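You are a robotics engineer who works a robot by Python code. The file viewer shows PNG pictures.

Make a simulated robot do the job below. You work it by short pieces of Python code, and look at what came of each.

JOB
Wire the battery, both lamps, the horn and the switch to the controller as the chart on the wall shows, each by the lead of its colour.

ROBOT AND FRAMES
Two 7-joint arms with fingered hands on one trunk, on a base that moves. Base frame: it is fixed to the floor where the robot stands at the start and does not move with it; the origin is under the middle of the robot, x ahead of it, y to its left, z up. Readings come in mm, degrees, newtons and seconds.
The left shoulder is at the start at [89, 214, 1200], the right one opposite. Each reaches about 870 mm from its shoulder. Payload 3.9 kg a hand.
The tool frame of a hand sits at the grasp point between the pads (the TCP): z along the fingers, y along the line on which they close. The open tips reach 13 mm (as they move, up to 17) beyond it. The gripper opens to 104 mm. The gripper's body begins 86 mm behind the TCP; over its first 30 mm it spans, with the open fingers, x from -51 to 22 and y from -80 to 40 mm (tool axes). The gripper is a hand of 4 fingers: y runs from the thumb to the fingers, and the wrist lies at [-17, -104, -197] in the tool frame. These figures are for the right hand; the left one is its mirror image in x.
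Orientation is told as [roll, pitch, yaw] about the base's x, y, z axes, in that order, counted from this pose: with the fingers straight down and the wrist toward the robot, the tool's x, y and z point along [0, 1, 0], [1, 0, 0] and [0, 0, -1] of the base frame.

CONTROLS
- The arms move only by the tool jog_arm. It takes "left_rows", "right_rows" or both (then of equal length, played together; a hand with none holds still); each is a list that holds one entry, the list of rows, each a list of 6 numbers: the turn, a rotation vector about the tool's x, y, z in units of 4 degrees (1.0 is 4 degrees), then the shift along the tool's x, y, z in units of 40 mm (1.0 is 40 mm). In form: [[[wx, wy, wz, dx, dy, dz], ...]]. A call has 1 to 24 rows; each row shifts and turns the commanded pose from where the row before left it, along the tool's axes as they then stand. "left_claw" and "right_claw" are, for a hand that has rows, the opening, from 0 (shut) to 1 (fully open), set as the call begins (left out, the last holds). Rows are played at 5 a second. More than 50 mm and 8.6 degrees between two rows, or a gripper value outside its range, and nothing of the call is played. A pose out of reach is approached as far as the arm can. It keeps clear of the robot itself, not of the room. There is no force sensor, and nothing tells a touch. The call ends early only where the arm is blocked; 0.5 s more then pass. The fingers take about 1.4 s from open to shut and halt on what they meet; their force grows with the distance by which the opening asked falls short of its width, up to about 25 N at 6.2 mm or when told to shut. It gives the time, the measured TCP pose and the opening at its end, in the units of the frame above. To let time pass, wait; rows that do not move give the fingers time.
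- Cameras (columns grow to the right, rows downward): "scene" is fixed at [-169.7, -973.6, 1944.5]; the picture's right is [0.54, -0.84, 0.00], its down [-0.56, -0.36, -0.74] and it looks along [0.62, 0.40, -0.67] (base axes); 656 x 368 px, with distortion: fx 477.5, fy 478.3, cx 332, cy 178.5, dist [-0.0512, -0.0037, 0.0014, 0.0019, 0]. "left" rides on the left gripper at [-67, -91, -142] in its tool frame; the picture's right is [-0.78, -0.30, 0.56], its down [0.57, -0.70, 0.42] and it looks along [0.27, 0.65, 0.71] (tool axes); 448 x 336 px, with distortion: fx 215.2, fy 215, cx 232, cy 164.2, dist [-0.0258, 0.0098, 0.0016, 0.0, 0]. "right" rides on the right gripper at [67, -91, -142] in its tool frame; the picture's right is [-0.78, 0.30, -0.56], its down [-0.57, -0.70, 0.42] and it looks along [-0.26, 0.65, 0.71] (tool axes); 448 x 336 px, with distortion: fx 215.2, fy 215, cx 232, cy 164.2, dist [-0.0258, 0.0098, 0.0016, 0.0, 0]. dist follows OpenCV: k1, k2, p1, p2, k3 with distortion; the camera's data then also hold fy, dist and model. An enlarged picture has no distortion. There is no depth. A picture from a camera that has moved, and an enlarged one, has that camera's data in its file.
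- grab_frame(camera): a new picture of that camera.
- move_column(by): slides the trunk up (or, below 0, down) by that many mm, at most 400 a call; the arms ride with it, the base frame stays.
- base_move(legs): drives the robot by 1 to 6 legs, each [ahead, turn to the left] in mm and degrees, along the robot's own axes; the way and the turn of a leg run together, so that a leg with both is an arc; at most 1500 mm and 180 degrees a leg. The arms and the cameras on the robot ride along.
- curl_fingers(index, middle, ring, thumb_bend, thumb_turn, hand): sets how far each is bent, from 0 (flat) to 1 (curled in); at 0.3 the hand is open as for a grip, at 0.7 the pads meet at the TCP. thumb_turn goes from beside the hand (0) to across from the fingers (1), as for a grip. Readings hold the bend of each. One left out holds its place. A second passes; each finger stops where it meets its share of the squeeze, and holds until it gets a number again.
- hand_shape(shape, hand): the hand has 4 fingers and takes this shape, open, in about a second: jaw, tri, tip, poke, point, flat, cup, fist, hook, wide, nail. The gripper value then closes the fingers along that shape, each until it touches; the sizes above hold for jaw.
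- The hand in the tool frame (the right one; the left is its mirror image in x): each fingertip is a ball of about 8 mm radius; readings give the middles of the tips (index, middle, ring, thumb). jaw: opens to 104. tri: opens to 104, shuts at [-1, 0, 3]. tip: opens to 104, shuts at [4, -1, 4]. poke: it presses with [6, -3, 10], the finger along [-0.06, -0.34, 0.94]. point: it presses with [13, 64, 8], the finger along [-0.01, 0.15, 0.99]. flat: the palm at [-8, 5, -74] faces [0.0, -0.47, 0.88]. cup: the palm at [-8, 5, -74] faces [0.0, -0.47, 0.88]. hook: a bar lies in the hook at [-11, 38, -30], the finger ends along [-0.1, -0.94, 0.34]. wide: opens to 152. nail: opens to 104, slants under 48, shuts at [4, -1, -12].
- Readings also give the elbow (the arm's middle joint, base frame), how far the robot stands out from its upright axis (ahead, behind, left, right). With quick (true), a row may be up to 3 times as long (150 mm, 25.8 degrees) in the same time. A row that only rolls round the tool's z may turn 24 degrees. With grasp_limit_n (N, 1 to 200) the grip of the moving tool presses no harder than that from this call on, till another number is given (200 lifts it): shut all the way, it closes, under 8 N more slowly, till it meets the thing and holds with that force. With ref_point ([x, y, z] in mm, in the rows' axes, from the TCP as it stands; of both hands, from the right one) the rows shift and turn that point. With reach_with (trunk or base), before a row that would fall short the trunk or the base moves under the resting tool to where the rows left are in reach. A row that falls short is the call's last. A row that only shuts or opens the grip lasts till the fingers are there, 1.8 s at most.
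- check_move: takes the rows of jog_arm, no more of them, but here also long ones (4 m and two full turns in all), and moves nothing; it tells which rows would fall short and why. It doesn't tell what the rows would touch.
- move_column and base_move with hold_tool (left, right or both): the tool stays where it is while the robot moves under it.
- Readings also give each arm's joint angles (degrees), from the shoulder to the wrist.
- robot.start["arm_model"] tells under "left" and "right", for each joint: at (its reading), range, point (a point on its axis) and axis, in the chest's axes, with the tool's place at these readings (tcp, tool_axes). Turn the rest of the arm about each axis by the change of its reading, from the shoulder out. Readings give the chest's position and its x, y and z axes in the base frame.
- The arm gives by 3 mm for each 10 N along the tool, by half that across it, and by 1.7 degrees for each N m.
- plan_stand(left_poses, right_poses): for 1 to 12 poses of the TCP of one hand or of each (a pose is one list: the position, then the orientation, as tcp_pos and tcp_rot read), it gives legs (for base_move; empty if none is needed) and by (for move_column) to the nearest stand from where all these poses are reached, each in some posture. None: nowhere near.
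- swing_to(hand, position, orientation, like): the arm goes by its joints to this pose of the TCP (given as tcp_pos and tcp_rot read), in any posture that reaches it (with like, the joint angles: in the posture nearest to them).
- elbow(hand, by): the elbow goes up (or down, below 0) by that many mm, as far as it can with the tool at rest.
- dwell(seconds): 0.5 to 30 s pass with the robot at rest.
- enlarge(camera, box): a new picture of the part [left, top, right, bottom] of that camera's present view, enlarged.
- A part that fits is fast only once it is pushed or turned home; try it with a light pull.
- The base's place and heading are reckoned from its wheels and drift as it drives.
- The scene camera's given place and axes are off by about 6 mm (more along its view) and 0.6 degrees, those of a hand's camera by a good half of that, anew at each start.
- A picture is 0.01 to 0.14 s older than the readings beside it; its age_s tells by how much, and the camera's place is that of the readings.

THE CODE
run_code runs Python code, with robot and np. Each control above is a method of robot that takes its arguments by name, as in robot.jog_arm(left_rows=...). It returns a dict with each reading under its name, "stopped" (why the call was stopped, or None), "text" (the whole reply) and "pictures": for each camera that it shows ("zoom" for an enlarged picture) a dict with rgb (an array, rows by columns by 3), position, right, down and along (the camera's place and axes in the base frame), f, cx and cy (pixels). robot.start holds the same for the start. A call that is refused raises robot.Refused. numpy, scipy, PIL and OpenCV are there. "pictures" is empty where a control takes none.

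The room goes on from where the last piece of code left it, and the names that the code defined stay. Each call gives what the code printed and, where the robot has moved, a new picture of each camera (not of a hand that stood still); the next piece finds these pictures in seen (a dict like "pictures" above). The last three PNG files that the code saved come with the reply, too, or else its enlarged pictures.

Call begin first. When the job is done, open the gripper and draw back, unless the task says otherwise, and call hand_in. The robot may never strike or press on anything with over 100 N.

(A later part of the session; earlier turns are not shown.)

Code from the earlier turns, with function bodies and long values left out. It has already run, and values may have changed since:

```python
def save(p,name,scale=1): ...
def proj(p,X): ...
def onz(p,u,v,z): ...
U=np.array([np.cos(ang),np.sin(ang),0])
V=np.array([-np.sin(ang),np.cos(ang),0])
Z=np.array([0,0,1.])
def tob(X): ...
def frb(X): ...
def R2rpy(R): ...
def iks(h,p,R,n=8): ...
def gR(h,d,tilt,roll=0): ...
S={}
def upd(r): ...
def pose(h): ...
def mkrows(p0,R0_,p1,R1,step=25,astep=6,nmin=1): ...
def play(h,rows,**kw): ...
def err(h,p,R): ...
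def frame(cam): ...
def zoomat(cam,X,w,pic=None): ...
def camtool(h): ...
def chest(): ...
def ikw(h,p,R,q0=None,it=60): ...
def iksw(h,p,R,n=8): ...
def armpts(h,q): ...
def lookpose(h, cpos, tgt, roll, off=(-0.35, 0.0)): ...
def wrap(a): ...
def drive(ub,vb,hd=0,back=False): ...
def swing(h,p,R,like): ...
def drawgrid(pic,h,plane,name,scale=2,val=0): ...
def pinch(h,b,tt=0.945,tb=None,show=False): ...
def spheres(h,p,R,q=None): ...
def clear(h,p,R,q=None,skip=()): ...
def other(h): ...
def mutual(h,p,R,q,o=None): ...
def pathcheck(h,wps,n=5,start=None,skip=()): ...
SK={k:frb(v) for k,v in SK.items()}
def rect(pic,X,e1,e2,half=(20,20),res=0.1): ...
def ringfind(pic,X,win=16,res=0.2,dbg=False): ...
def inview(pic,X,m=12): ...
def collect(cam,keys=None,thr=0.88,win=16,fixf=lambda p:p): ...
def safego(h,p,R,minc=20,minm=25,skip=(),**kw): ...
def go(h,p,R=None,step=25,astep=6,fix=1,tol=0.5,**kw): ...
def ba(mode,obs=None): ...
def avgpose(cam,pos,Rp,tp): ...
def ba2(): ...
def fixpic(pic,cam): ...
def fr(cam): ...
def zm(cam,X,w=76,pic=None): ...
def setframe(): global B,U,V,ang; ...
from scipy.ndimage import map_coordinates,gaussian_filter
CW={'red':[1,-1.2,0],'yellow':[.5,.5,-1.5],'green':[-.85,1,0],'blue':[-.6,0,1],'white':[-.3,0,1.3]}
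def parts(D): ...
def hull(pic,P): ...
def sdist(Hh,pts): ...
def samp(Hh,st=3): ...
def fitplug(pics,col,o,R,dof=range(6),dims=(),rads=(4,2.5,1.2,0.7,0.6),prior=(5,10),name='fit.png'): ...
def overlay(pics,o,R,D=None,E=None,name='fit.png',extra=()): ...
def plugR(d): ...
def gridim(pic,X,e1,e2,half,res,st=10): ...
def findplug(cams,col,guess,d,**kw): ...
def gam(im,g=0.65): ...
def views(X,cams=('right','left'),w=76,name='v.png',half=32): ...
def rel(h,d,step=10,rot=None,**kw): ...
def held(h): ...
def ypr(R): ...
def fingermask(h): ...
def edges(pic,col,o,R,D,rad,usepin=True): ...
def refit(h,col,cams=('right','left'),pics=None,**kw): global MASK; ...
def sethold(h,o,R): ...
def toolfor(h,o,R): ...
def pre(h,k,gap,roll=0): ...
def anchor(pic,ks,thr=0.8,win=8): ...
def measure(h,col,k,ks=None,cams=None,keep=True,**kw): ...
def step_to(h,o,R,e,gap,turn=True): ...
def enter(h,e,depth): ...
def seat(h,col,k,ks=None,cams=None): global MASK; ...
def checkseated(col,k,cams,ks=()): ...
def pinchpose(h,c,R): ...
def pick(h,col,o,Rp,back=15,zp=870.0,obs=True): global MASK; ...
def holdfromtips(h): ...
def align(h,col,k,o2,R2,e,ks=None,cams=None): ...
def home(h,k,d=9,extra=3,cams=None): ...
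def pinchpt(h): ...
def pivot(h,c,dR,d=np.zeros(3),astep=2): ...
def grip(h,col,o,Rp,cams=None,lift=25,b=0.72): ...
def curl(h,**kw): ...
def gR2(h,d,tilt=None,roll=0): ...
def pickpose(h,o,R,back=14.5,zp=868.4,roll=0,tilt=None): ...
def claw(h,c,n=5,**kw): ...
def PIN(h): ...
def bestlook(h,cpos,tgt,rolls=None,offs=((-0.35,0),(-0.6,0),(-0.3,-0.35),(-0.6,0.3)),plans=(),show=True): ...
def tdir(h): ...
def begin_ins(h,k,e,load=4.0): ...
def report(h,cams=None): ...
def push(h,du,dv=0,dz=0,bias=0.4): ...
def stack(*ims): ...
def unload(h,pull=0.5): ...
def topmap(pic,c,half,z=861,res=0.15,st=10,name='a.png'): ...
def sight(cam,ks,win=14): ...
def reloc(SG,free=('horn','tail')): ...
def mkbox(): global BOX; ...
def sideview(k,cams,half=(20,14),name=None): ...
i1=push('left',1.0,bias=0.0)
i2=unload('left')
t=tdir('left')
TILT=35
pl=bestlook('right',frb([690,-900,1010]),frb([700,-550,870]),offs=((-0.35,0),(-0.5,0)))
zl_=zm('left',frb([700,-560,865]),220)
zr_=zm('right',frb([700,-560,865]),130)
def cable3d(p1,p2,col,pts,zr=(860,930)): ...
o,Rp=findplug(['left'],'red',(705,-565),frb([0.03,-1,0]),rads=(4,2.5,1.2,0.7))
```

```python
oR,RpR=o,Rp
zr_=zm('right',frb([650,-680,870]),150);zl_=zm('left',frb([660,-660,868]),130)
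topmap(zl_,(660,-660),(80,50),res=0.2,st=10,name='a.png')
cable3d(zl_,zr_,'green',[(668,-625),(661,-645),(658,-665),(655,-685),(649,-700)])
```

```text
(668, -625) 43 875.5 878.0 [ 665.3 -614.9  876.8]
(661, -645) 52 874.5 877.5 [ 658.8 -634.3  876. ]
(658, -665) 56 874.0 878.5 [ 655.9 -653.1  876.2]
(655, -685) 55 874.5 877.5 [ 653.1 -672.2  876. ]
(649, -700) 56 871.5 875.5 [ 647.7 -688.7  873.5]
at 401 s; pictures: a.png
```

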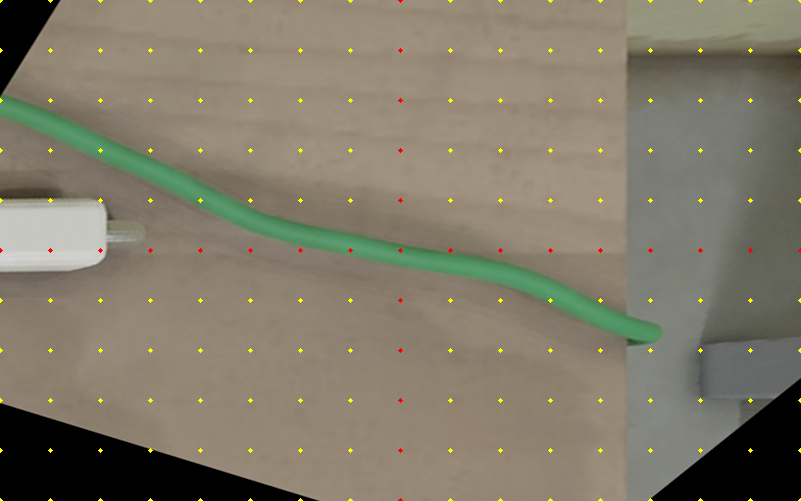

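```python
Rc=gR('left',frb([-0.13,-1,0]),25);pinch('left',0.635,tt=0.94,show=True)
W=[pinchpose('left',[655,-660,920],Rc),pinchpose('left',[655,-660,875.5],Rc),pinchpose('left',[655,-660,910],Rc),pinchpose('left',[765,-660,910],gR('left',-V,25)),pinchpose('left',[765,-660,887],gR('left',-V,25))]
pl=bestlook('right',frb([690,-960,985]),frb([680,-660,870]),offs=((-0.35,0),(-0.5,0)));print(tob(pl[0]),safego('right',*pl))
cs=pathcheck('left',W)
for c in cs:print(c)
assert min(c['mut'] for c in cs)>25 and max(c['err'] for c in cs)<2
go('left',*W[0],step=25,fix=0);go('left',*W[1],step=8,fix=1)
_=views(frb([655,-660,876]),cams=('left','right'),name='a.png')
```

```text
left [0.63, 0.93, 0.95, 0.63, 0.96] [-7.7, 17.1, 4.4] [-9.1, -18.7, 3.2] 21.0
look right (-120, (-0.35, 0), 122.2, 275.7, 37, 10)
[ 684.6 -778.6  988. ] True
{'err': 0.0, 'marg': 26, 'clear': (51.8, 0, 4), 'mut': 100.0, 'q': array([  76.,   62.,  -80.,  116., -128.,   48.,  -87.])}
{'err': 0.0, 'marg': 29, 'clear': (7.3, 0, 4), 'mut': 103.4, 'q': array([  70.,   59.,  -80.,  114., -135.,   46.,  -85.])}
{'err': 0.0, 'marg': 29, 'clear': (14.2, 0, 4), 'mut': 103.9, 'q': array([  74.,   62.,  -79.,  115., -130.,   48.,  -87.])}
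{'err': 0.0, 'marg': 33, 'clear': (19.7, 2, 6), 'mut': 108.1, 'q': array([  80.,   54.,  -84.,   93., -121.,   42.,  -92.])}
{'err': 0.0, 'marg': 41, 'clear': (18.8, 0, 4), 'mut': 106.5, 'q': array([  80.,   52.,  -88.,   92., -123.,   39.,  -89.])}
at 408 s; pictures: scene, right, left, a.png
```

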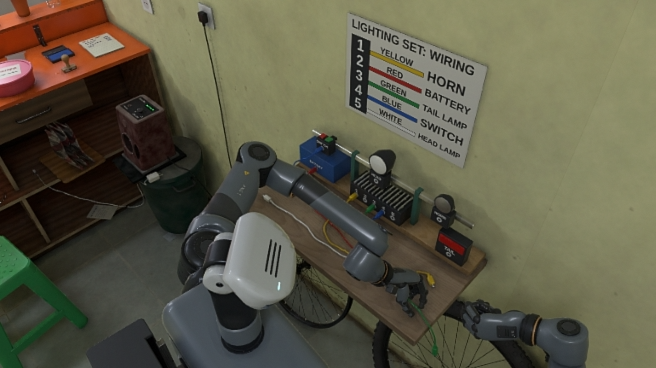

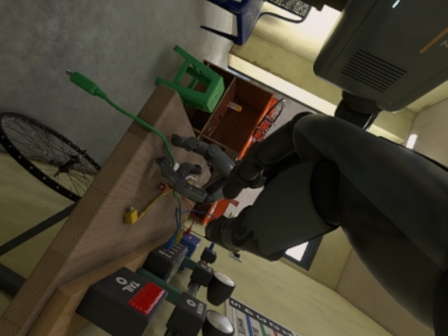

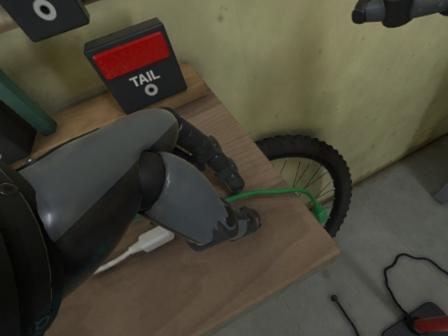

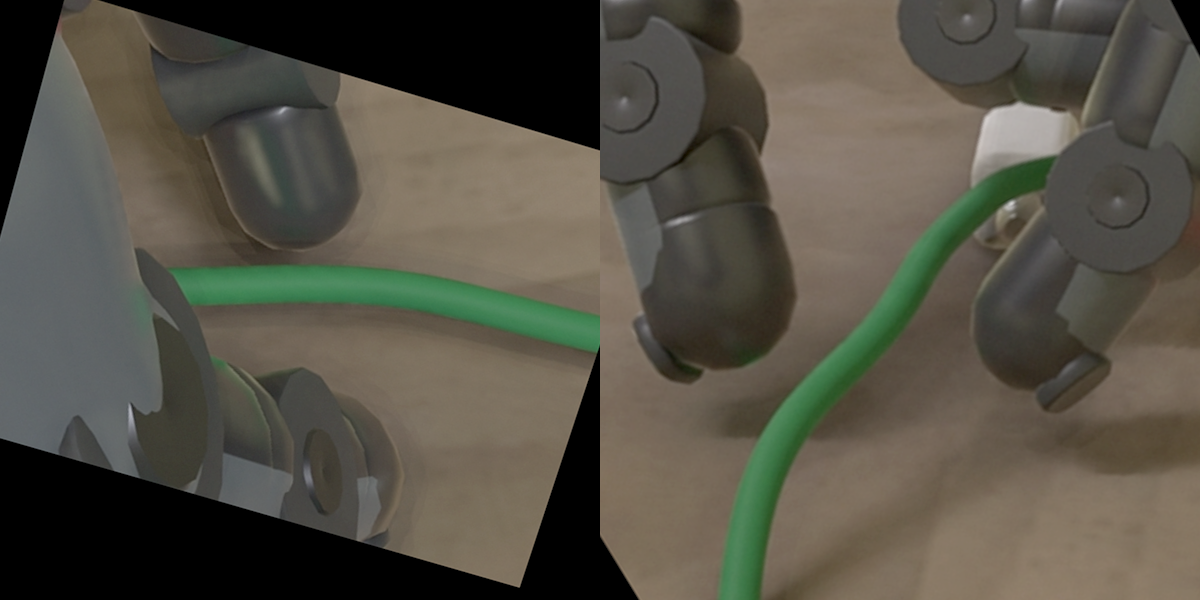

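```python
rel('left',-1*Z);pinch('left',0.705,tt=0.94,show=True);go('left',*W[2],step=7,fix=0)
_=views(frb([655,-660,910]),cams=('left','right'),name='a.png')
go('left',*W[3],step=10,fix=0);go('left',*W[4],step=8,fix=0)
_=views(frb([765,-660,887]),cams=('left','right'),name='b.png',w=130,half=70)
```

```text
left [0.69, 0.93, 0.95, 0.69, 0.97] [-7.4, 9.2, 3.2] [-8.2, -9.1, 2.7] 4.2
at 415 s; pictures: scene, left, a.png, b.png
```

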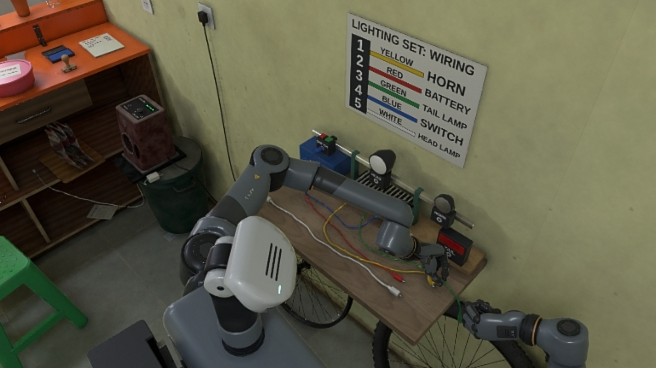

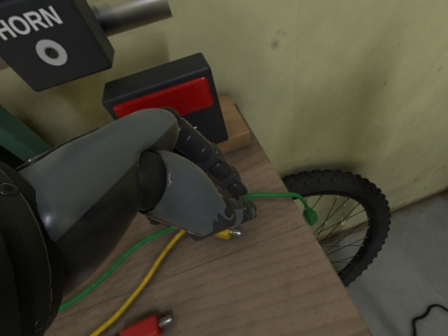

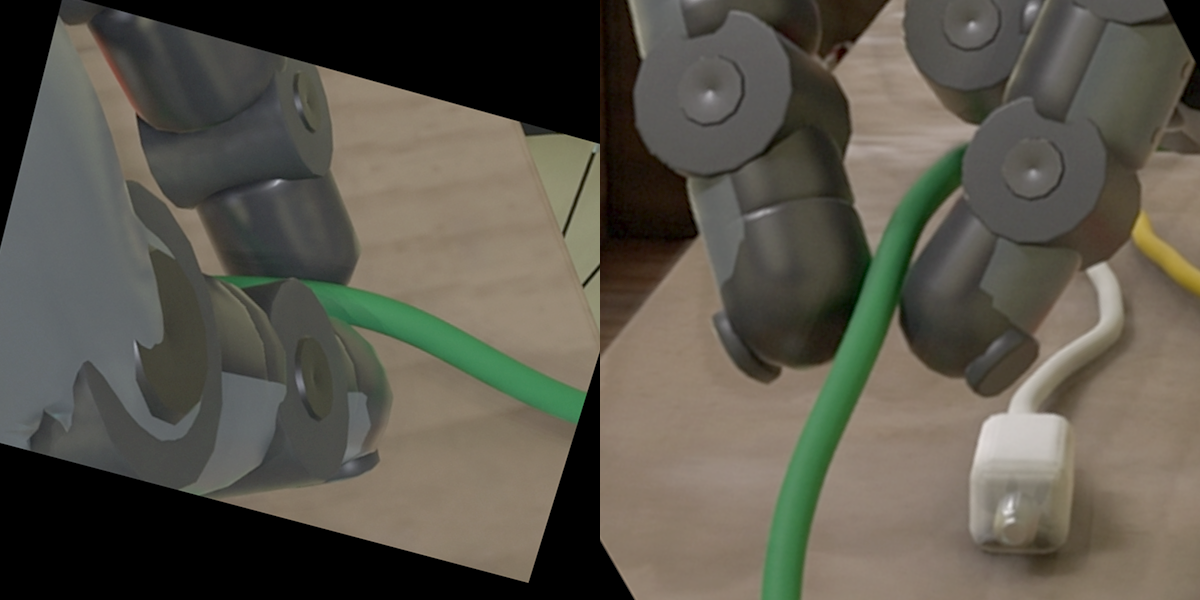

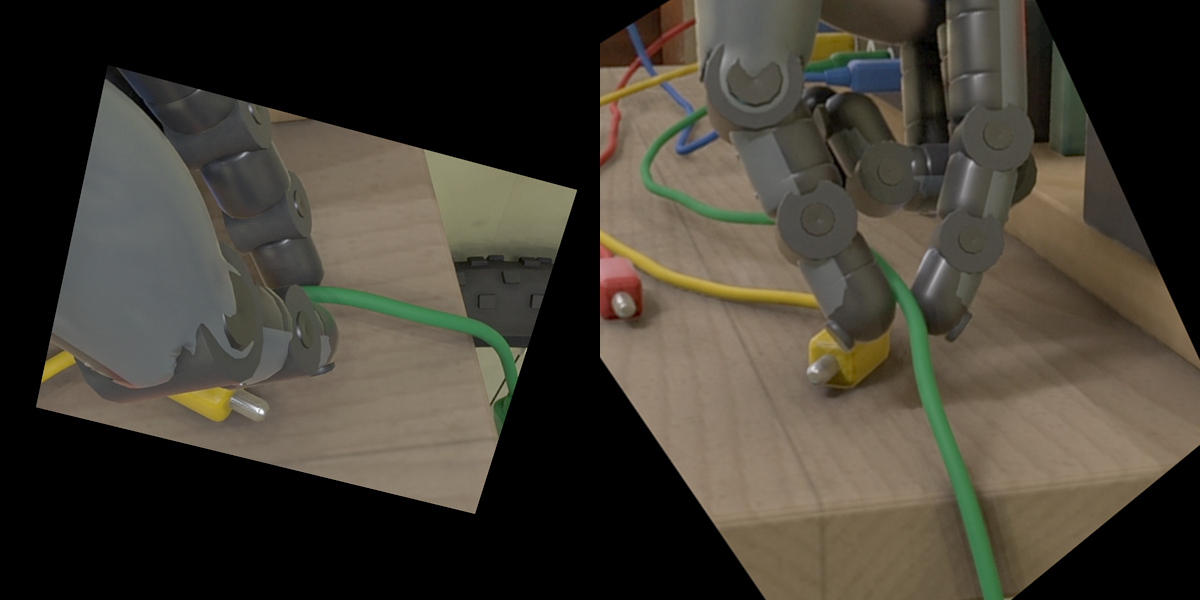

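```python
rel('left',22*U,step=8);curl('left',thumb_bend=0.64,index=0.68);rel('left',45*Z,step=10)
print(safego('left',frb([715,-490,975]),gR('left',frb([0,-1,0]),TILT),step=25))
pinch('left',0.60,show=True);pinch('left',0.638,tb=0.637,tt=0.94,show=True)
zl_=zm('left',frb([730,-570,865]),220);topmap(zl_,(730,-570),(130,90),res=0.25,st=20,name='a.png')
o,Rp=findplug(['left'],'red',(704,-562),RpR[:,0],rads=(4,2.5,1.2,0.7))
```

```text
left [0.67, 0.93, 0.95, 0.65, 0.96] [[-8.1, 9.9, 4.2], [-8.1, -17.7, 3.1]] 12.7
SKIP left {'err': 0.0, 'marg': 31, 'clear': (11.6, 4, 6), 'mut': 150.3, 'q': array([  70.,   93.,  -80.,  113.,  -91.,   24., -122.])}
False
left [0.6, 0.93, 0.95, 0.6, 0.96] [-8.8, 19.9, 3.6] [-6.8, -23.8, 2.5] 28.4
left [0.63, 0.93, 0.95, 0.63, 0.95] [-7.8, 17.4, 4.5] [-7.7, -19.6, 3.2] 20.8
numpy/_core/fromnumeric.py:3860: RuntimeWarning: Mean of empty slice.
  return _methods._mean(a, axis=axis, dtype=dtype,
numpy/_core/_methods.py:144: RuntimeWarning: invalid value encountered in scalar divide
  ret = ret.dtype.type(ret / rcount)
code22:58: RuntimeWarning: Mean of empty slice.
  rr=s.fun[:-6];info=dict(n=[(len(e[0]),len(e[1])) for e in E],med=round(float(np.median(abs(rr))),2),inl=round(float((abs(rr)<1).mean()),2))
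red front [ 704.9 -575.5  865.2] ypr [-86.1   0.    0. ] {'n': [(0, 0)], 'med': nan, 'inl': nan}
at 421 s; pictures: scene, left, a.png, fit.png
```

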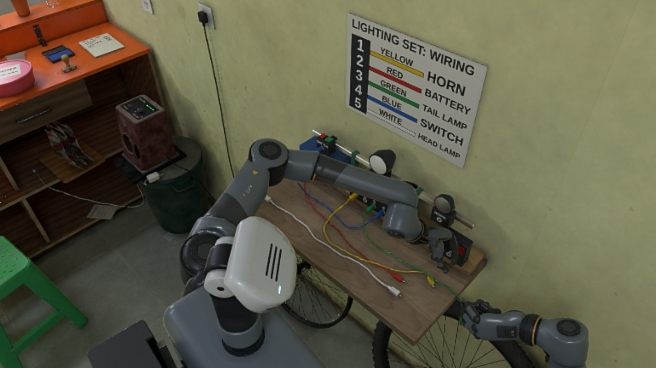

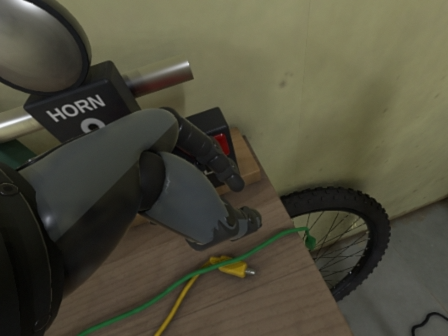

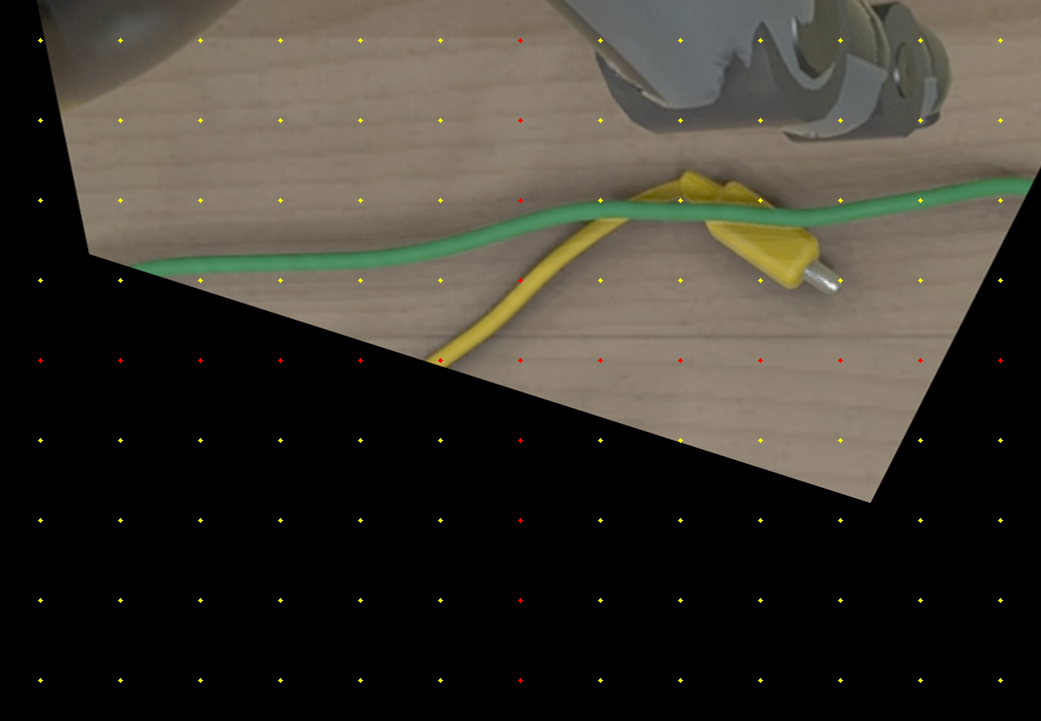

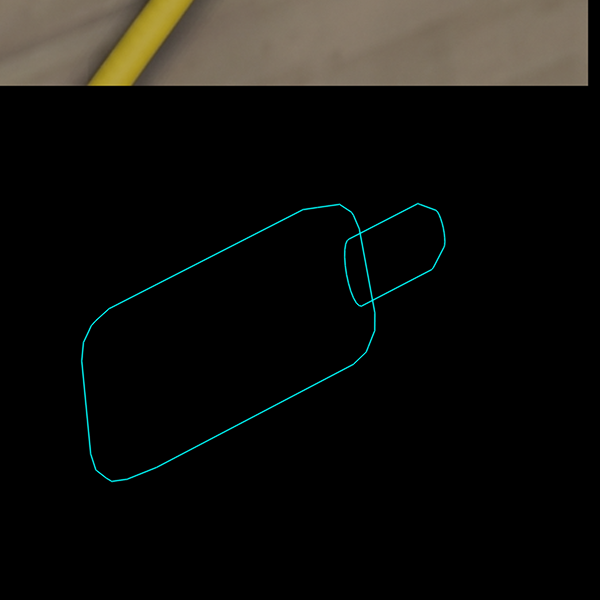

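```python
rel('left',-55*U,step=15)
print(safego('left',frb([712,-500,965]),gR('left',frb([0,-1,0]),TILT),step=25))
zl_=zm('left',frb([710,-570,865]),200);topmap(zl_,(710,-570),(110,75),res=0.25,st=20,name='a.png')
o,Rp=findplug(['left'],'red',(704,-562),RpR[:,0],rads=(4,2.5,1.2,0.7))
```

```text
True
red front [ 706.2 -576.6  865.2] ypr [-86.2   0.    0. ] {'n': [(95, 30)], 'med': 0.22, 'inl': 0.98}
at 424 s; pictures: scene, left, a.png, fit.png
```

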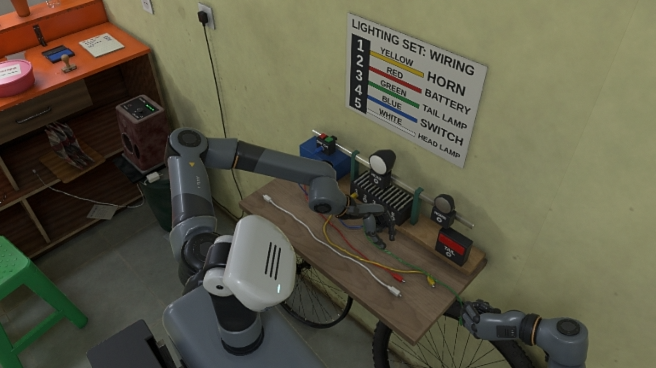

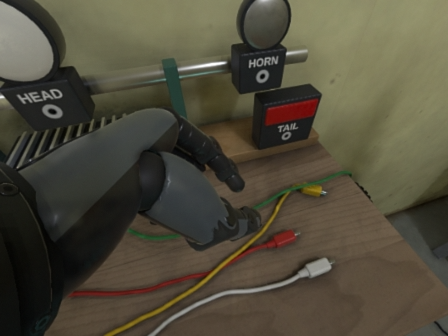

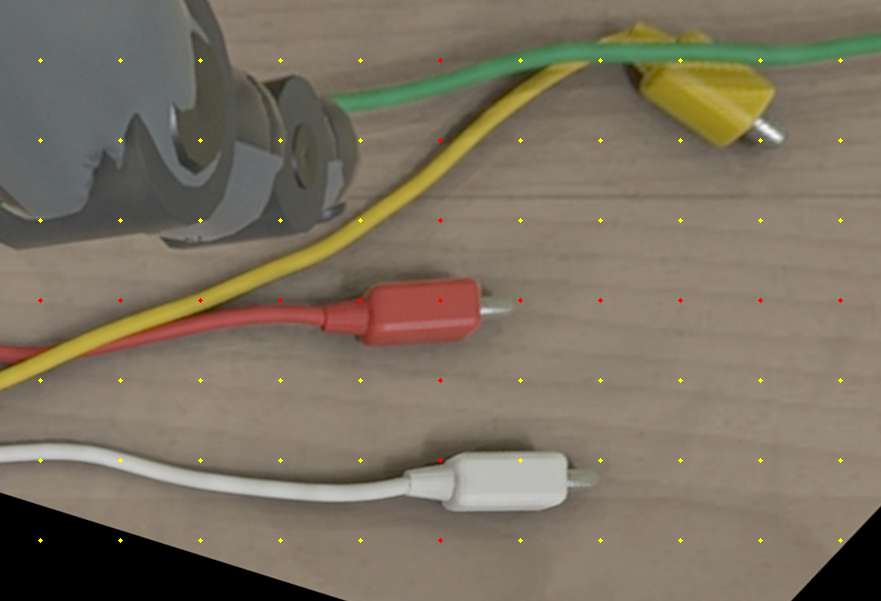

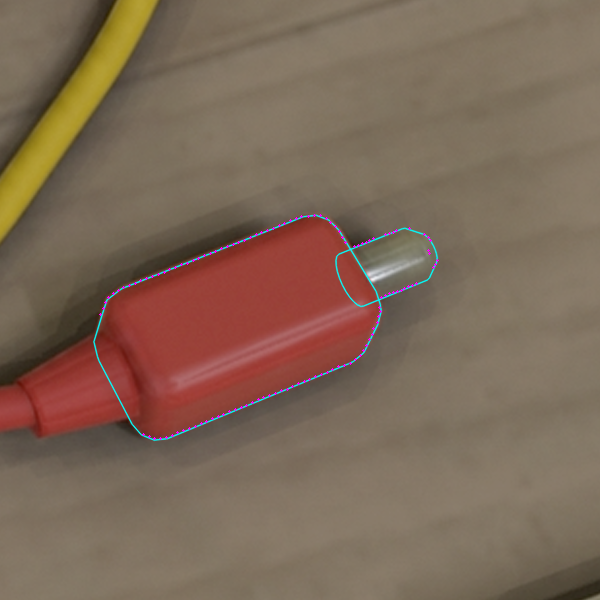

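```python
pl=bestlook('right',frb([710,-900,990]),frb([705,-560,870]),offs=((-0.35,0),(-0.5,0)));print(tob(pl[0]),safego('right',*pl))
o,Rp=pick('left','red',o,Rp,back=16.5,zp=870.0);_=views(o-Rp[:,0]*10,cams=('left','right'),name='a.png');print(S['left_joint angles'],S['left_fingertips'][::3])
```

```text
look right (-120, (-0.35, 0), 118.4, 184.4, 42, 7)
[ 708.  -718.6  997.9] True
[{'err': 0.0, 'marg': 29, 'clear': (31.9, 0, 4), 'mut': 155.6, 'q': array([  58.,   77.,  -71.,  114., -130.,   33.,  -86.])}, {'err': 0.0, 'marg': 30, 'clear': (1.9, 0, 4), 'mut': 158.7, 'q': array([  45.,   72.,  -60.,  112., -133.,   35.,  -92.])}]
refit [ 706.5 -575.4  865.2] [-86.5   0.    0. ] {'n': [(31, 52)], 'med': 0.26, 'inl': 0.94} move [  1.1   1.  -13.2]
down [-1.3 -0.1  0.1]
[69.0, 75.1, -85.8, 113.6, -139.6, 29.4, -72.2] [[-7.8, 17.4, 4.5], [-9.3, -18.5, 2.7]]
at 428 s; pictures: scene, right, left, fit.png, a.png
```

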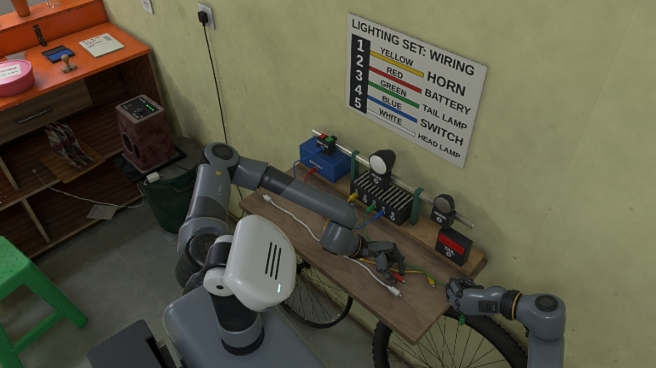

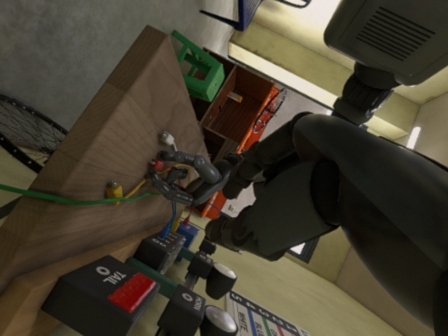

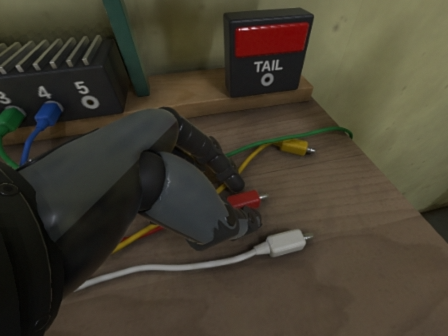

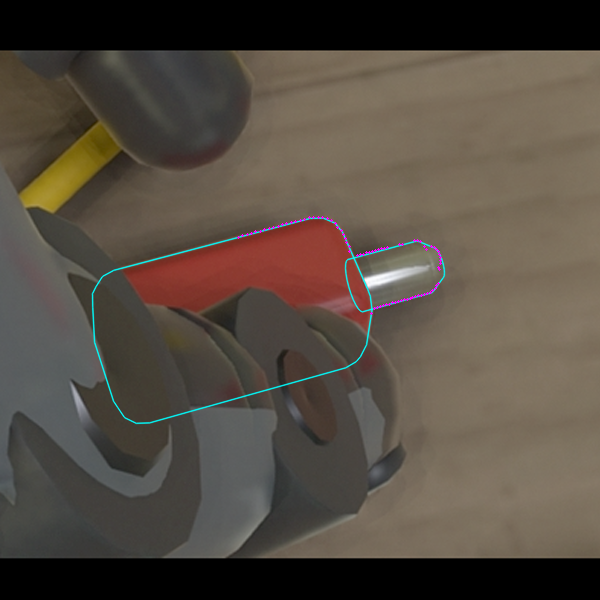

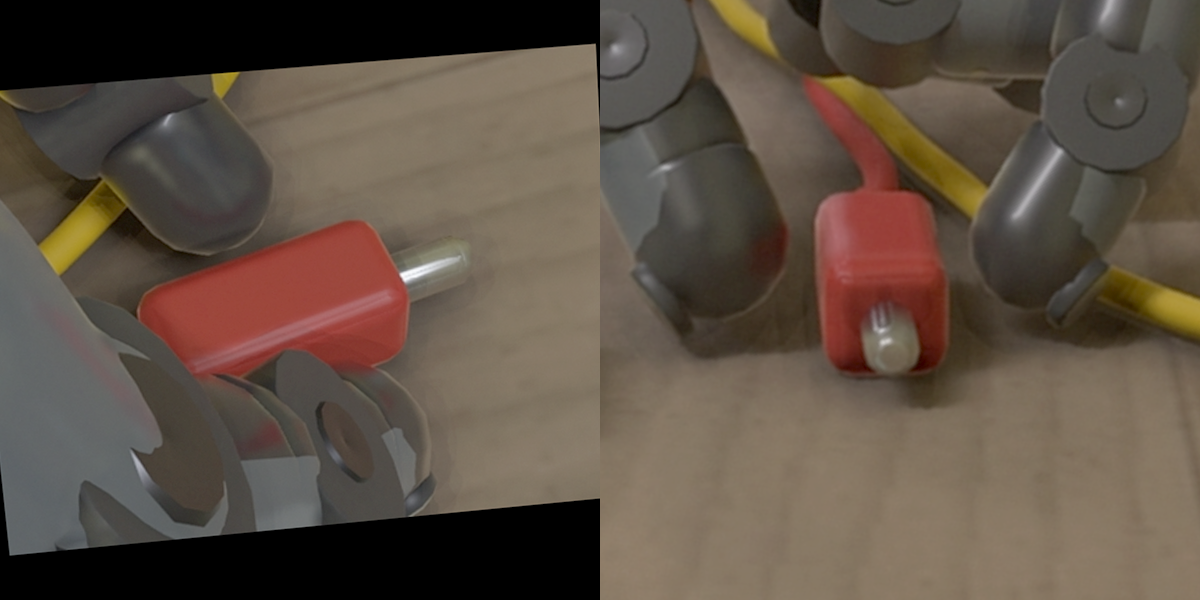

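```python
rel('left',-0.8*Rp[:,0]);pinch('left',0.8,tt=0.942,show=True);_=views(o-Rp[:,0]*10,cams=('left','right'),name='b.png')
sethold('left',o,Rp);holdfromtips('left');rel('left',22*Z,step=6);print(S['left_finger_gap'],S['left_fingertips'][::3])
_=views(held('left')[0]-Rp[:,0]*10,cams=('left','right'),name='c.png')
w0=toolfor('left',frb([735,-550,950]),plugR(frb([0.7,-1,0])));w1=toolfor('left',frb([775,-450,975]),plugR(U-0.25*V));w2=pre('left','c2',30);w2=(w2[0]+45*Z,w2[1]);w3=pre('left','c2',15);w4=pre('left','c2',-9)
cs=pathcheck('left',[w0,w1,w2,w3,w4])
for c in cs:print(c)
```

```text
left [0.7, 0.93, 0.95, 0.68, 0.98] [-7.7, 9.8, 3.2] [-6.0, -13.8, 4.0] 8.8
8.9 [[-7.7, 9.8, 3.2], [-4.9, -14.1, 4.7]]
{'err': 0.0, 'marg': 21, 'clear': (35.8, 0, 4), 'mut': 148.5, 'q': array([  70.,   74.,  -71.,  123., -139.,   68.,  -49.])}
{'err': 0.0, 'marg': 21, 'clear': (68.7, 2, 4), 'mut': 153.3, 'q': array([  99.,   67.,  -99.,  112., -124.,   88.,  -16.])}
{'err': 0.0, 'marg': 28, 'clear': (46.3, 2, 4), 'mut': 177.6, 'q': array([  94.,   75., -103.,  105., -125.,   85.,  -16.])}
{'err': 0.0, 'marg': 31, 'clear': (31.3, 1, 4), 'mut': 229.8, 'q': array([  89.,   70., -103.,   99., -128.,   81.,  -14.])}
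{'err': 0.0, 'marg': 34, 'clear': (7.3, 1, 4), 'mut': 228.4, 'q': array([  89.,   67., -103.,   93., -127.,   79.,  -16.])}
at 432 s; pictures: scene, left, b.png, c.png
```

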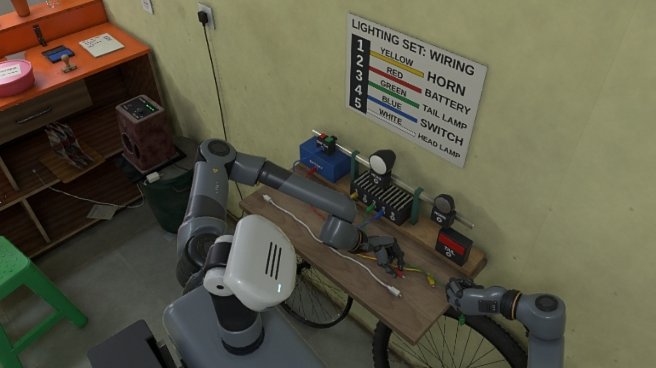

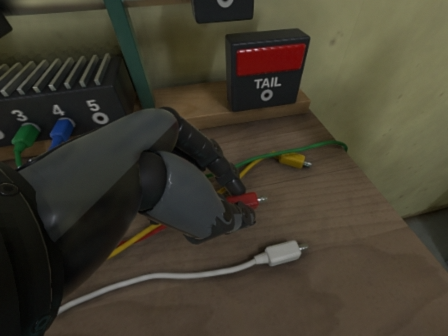

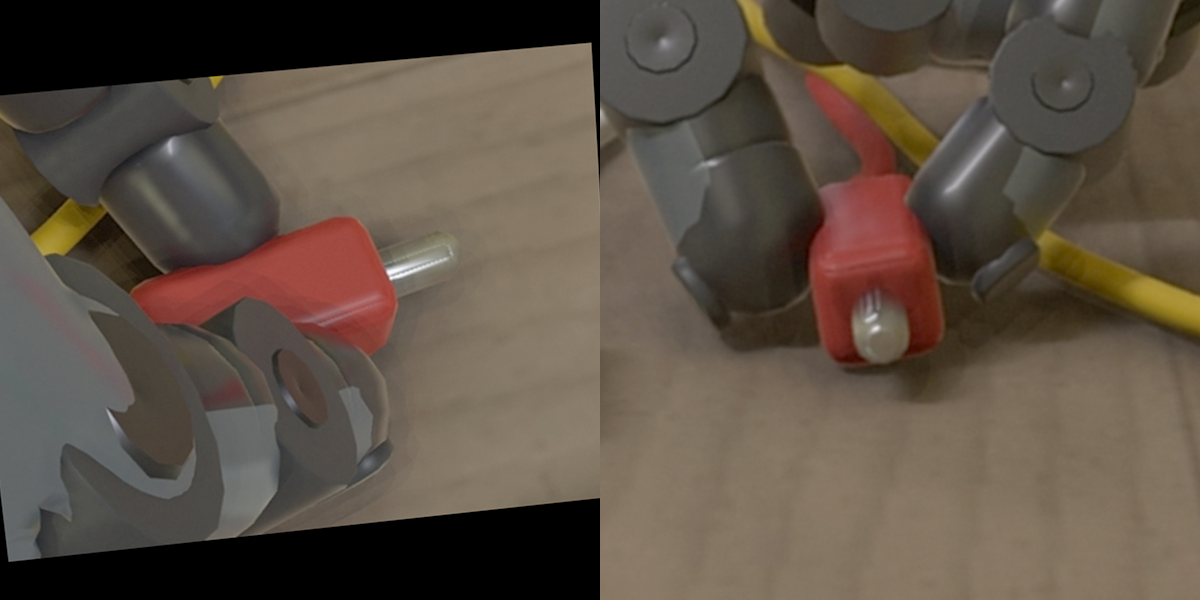

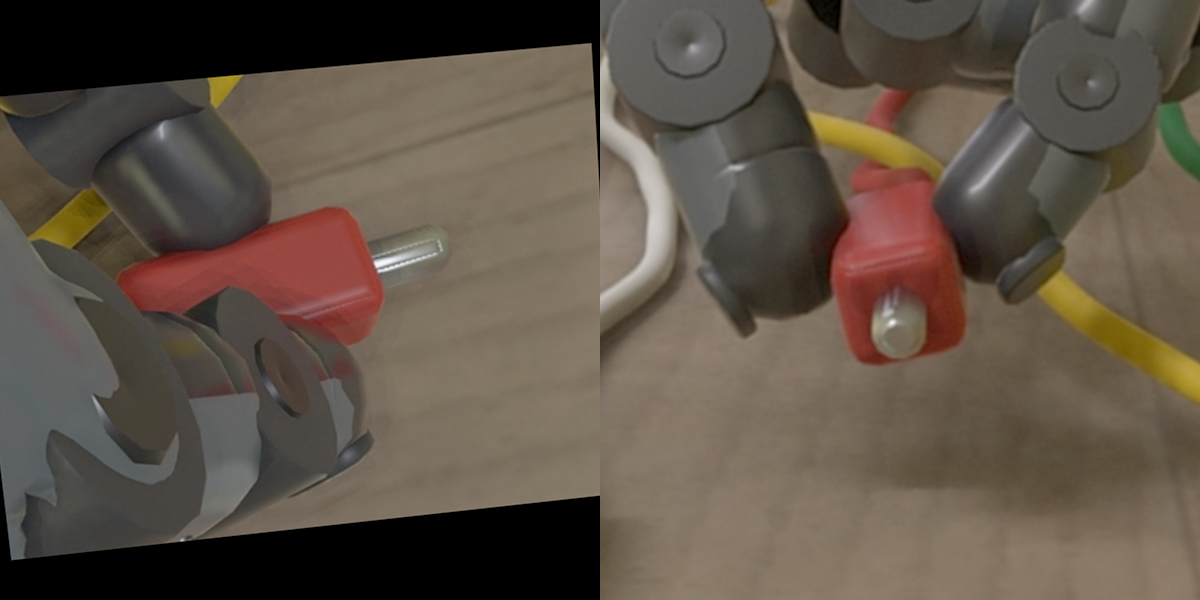

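```python
for w in (w0,w1): go('left',*w,step=15,fix=0)
print(S['left_finger_gap'],S['left_fingertips'][::3])
z=zoomat('scene',frb([730,-470,880]),190);save(z,'a.png',1.6)
z=zm('right',frb([730,-480,890]),130);save(z,'b.png',2)
```

```text
8.8 [[-7.7, 9.8, 3.2], [-3.8, -14.6, 4.0]]
at 436 s; pictures: scene, left, a.png, b.png
```

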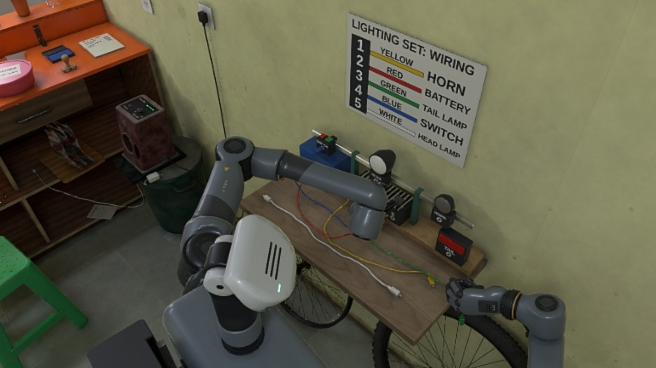

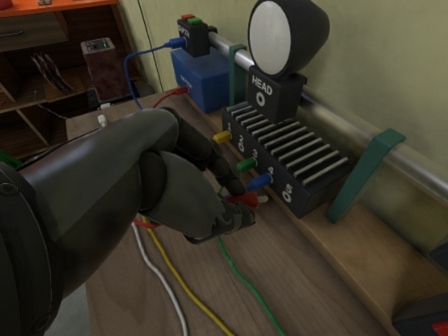

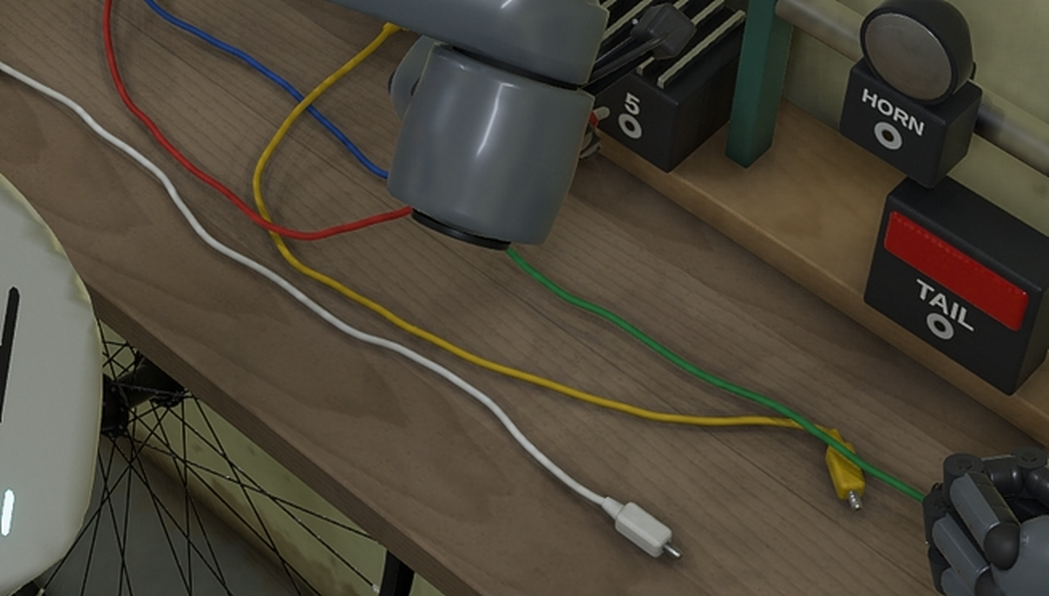

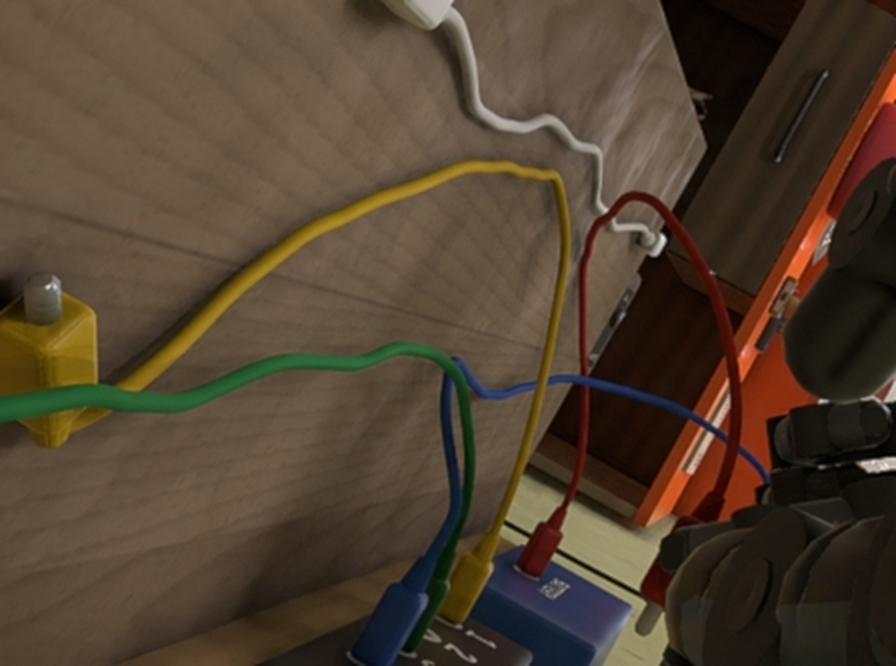

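```python
go('left',*w2,step=15,fix=0);w3=pre('left','c2',20);w3=(w3[0]+3*Z,w3[1]);go('left',*w3,step=8,fix=0);print(S['left_joint angles'],S['left_finger_gap'],S['left_fingertips'][::3])
pl=bestlook('right',frb([735,-730,1120]),SK['c2'],plans=[(*w4,cs[-1]['q'])]);print(tob(pl[0]),safego('right',*pl))
o2,R2,e=measure('left','red','c2',rads=(4,2.5,1.5,1,0.7,0.5))
```

```text
[70.6, 73.1, -78.8, 101.9, -136.8, 89.7, -20.8] 8.8 [[-8.0, 9.9, 2.8], [-3.8, -14.6, 4.0]]
look right (-140, (-0.3, -0.35), 48.8, 76.8, 57, 43)
[ 796.6 -560.3 1138.8] True
left anchor [ 0.7 -0.6 -0. ] right anchor [ 1.9 -0.8 -0.6] front [ 809.8 -322.5  905.7] shift [-1.2 -0.5  1.8] ypr [-4.2 -0.1 12.4] {'n': [(41, 58), (22, 26)], 'med': 0.21, 'inl': 0.99}
TIP-socket (u,v,z) [-21.99  -2.23   3.98] gap 8.8
at 443 s; pictures: scene, right, left, fit.png
```

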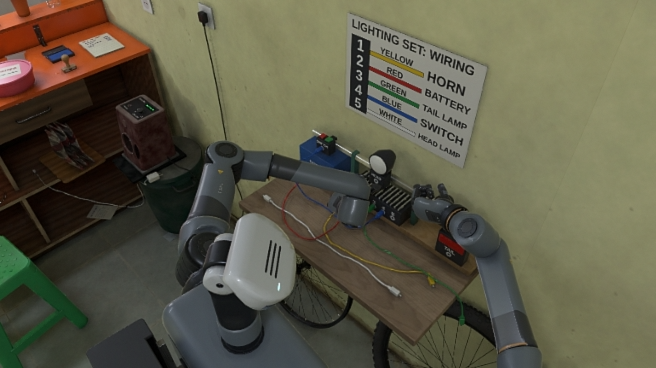

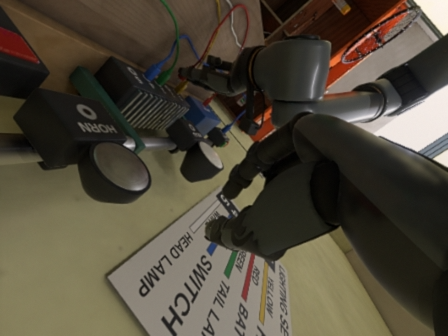

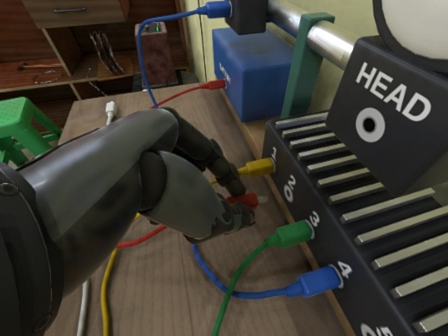

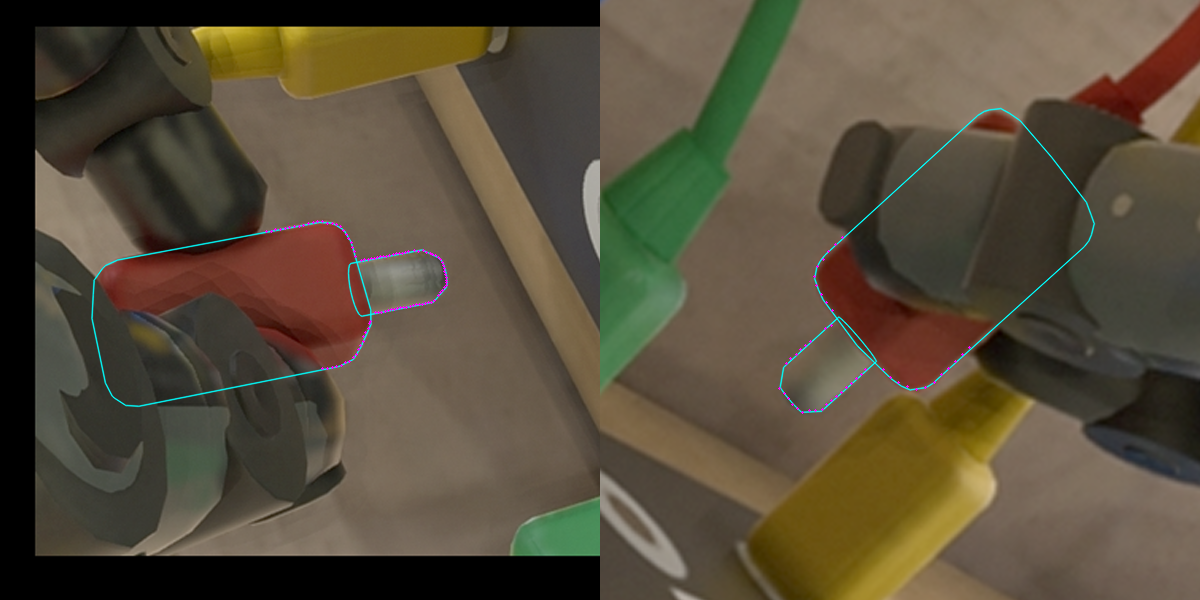

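```python
o2,R2,e=align('left','red','c2',o2,R2,e);print(S['left_joint angles'],tob(pinchpt('left')-SK['c2']),S['left_fingertips'][::3])
```

```text
left anchor [ 0.5 -0.   0.2] right anchor [ 1.9 -0.8 -0.6] front [ 824.  -321.1  901.1] shift [-1.4  0.  -1.2] ypr [-0.3  0.6 12.3] {'n': [(35, 60), (19, 29)], 'med': 0.18, 'inl': 1.0}
TIP-socket (u,v,z) [-7.79 -0.29 -0.74] gap 8.8
left anchor [-0.1  0.1  0. ] right anchor [ 2.  -0.9 -0.7] front [ 827.8 -320.5  902.3] shift [-0.9 -0.9  1. ] ypr [ 0.   0.9 12.4] {'n': [(32, 52), (18, 25)], 'med': 0.19, 'inl': 0.99}
TIP-socket (u,v,z) [-3.99  0.43  0.4 ] gap 8.8
[70.5, 67.9, -78.7, 94.6, -136.8, 91.3, -20.2] [-27.6  -0.6   4.9] [[-8.0, 9.9, 2.8], [-3.8, -14.6, 4.0]]
at 445 s; pictures: scene, left, fit.png
```

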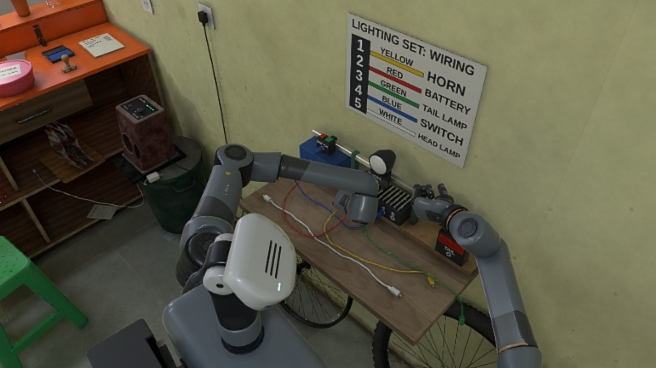

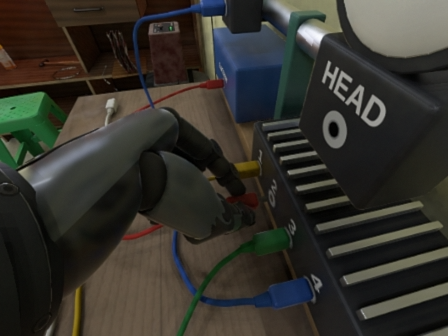

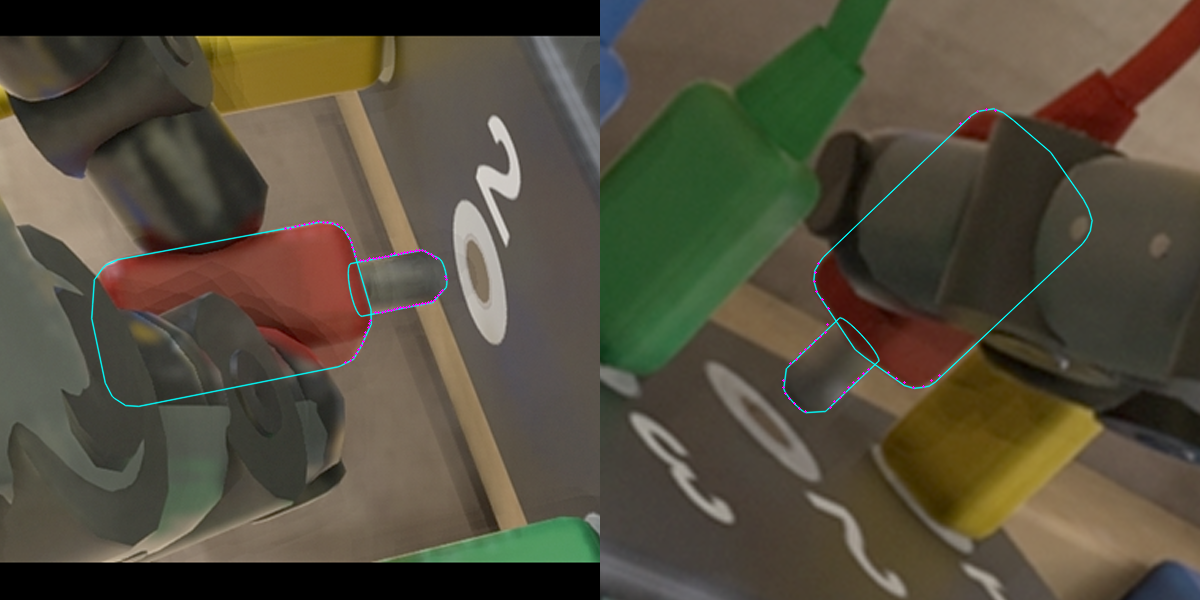

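```python
i1=begin_ins('left','c2',e*[1,0.8,0.6]);stack(i1)
```

```text
cmd [ 7.8  0.1 -1.7] hand [ 3.5 -1.1  0.1] pinch [-20.6  -1.7   4.7] [[-8.0, 9.9, 2.8], [-2.8, -14.0, 3.5]] 8.7
at 447 s; pictures: scene, left, a.png
```

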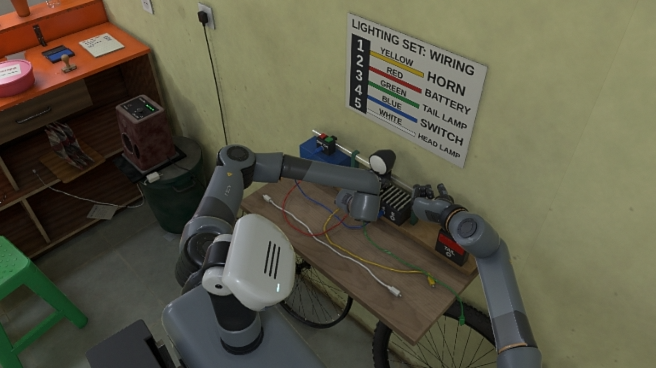

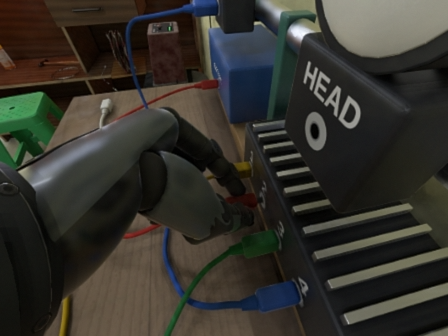

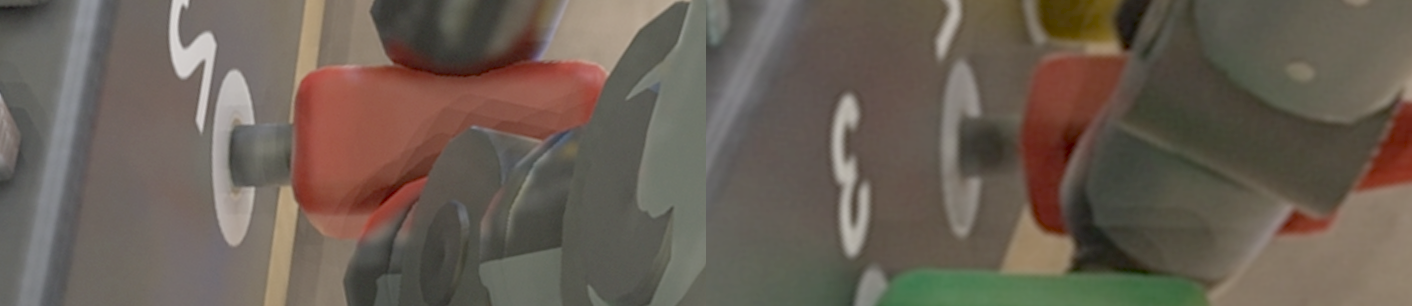

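```python
i1=push('left',3,dv=-0.3,bias=0.25);i2=push('left',2.5,bias=0.25);i3=push('left',2,bias=0.1);stack(i1,i2,i3)
```

```text
cmd [10.8 -0.2 -2.4] hand [ 4.6 -0.4 -0.5] pinch [-19.5  -1.    4.1] [[-8.0, 9.9, 2.8], [-2.8, -14.0, 3.5]] 8.7
cmd [13.3 -0.1 -3. ] hand [ 7.1 -1.2 -1.1] pinch [-17.   -1.9   3.5] [[-8.0, 9.9, 2.8], [-2.8, -14.0, 3.5]] 8.7
cmd [15.3 -0.1 -3.2] hand [ 9.7 -0.3 -0.5] pinch [-14.5  -1.    4.1] [[-8.0, 9.9, 2.8], [-2.8, -14.0, 3.5]] 8.7
at 449 s; pictures: scene, left, a.png
```

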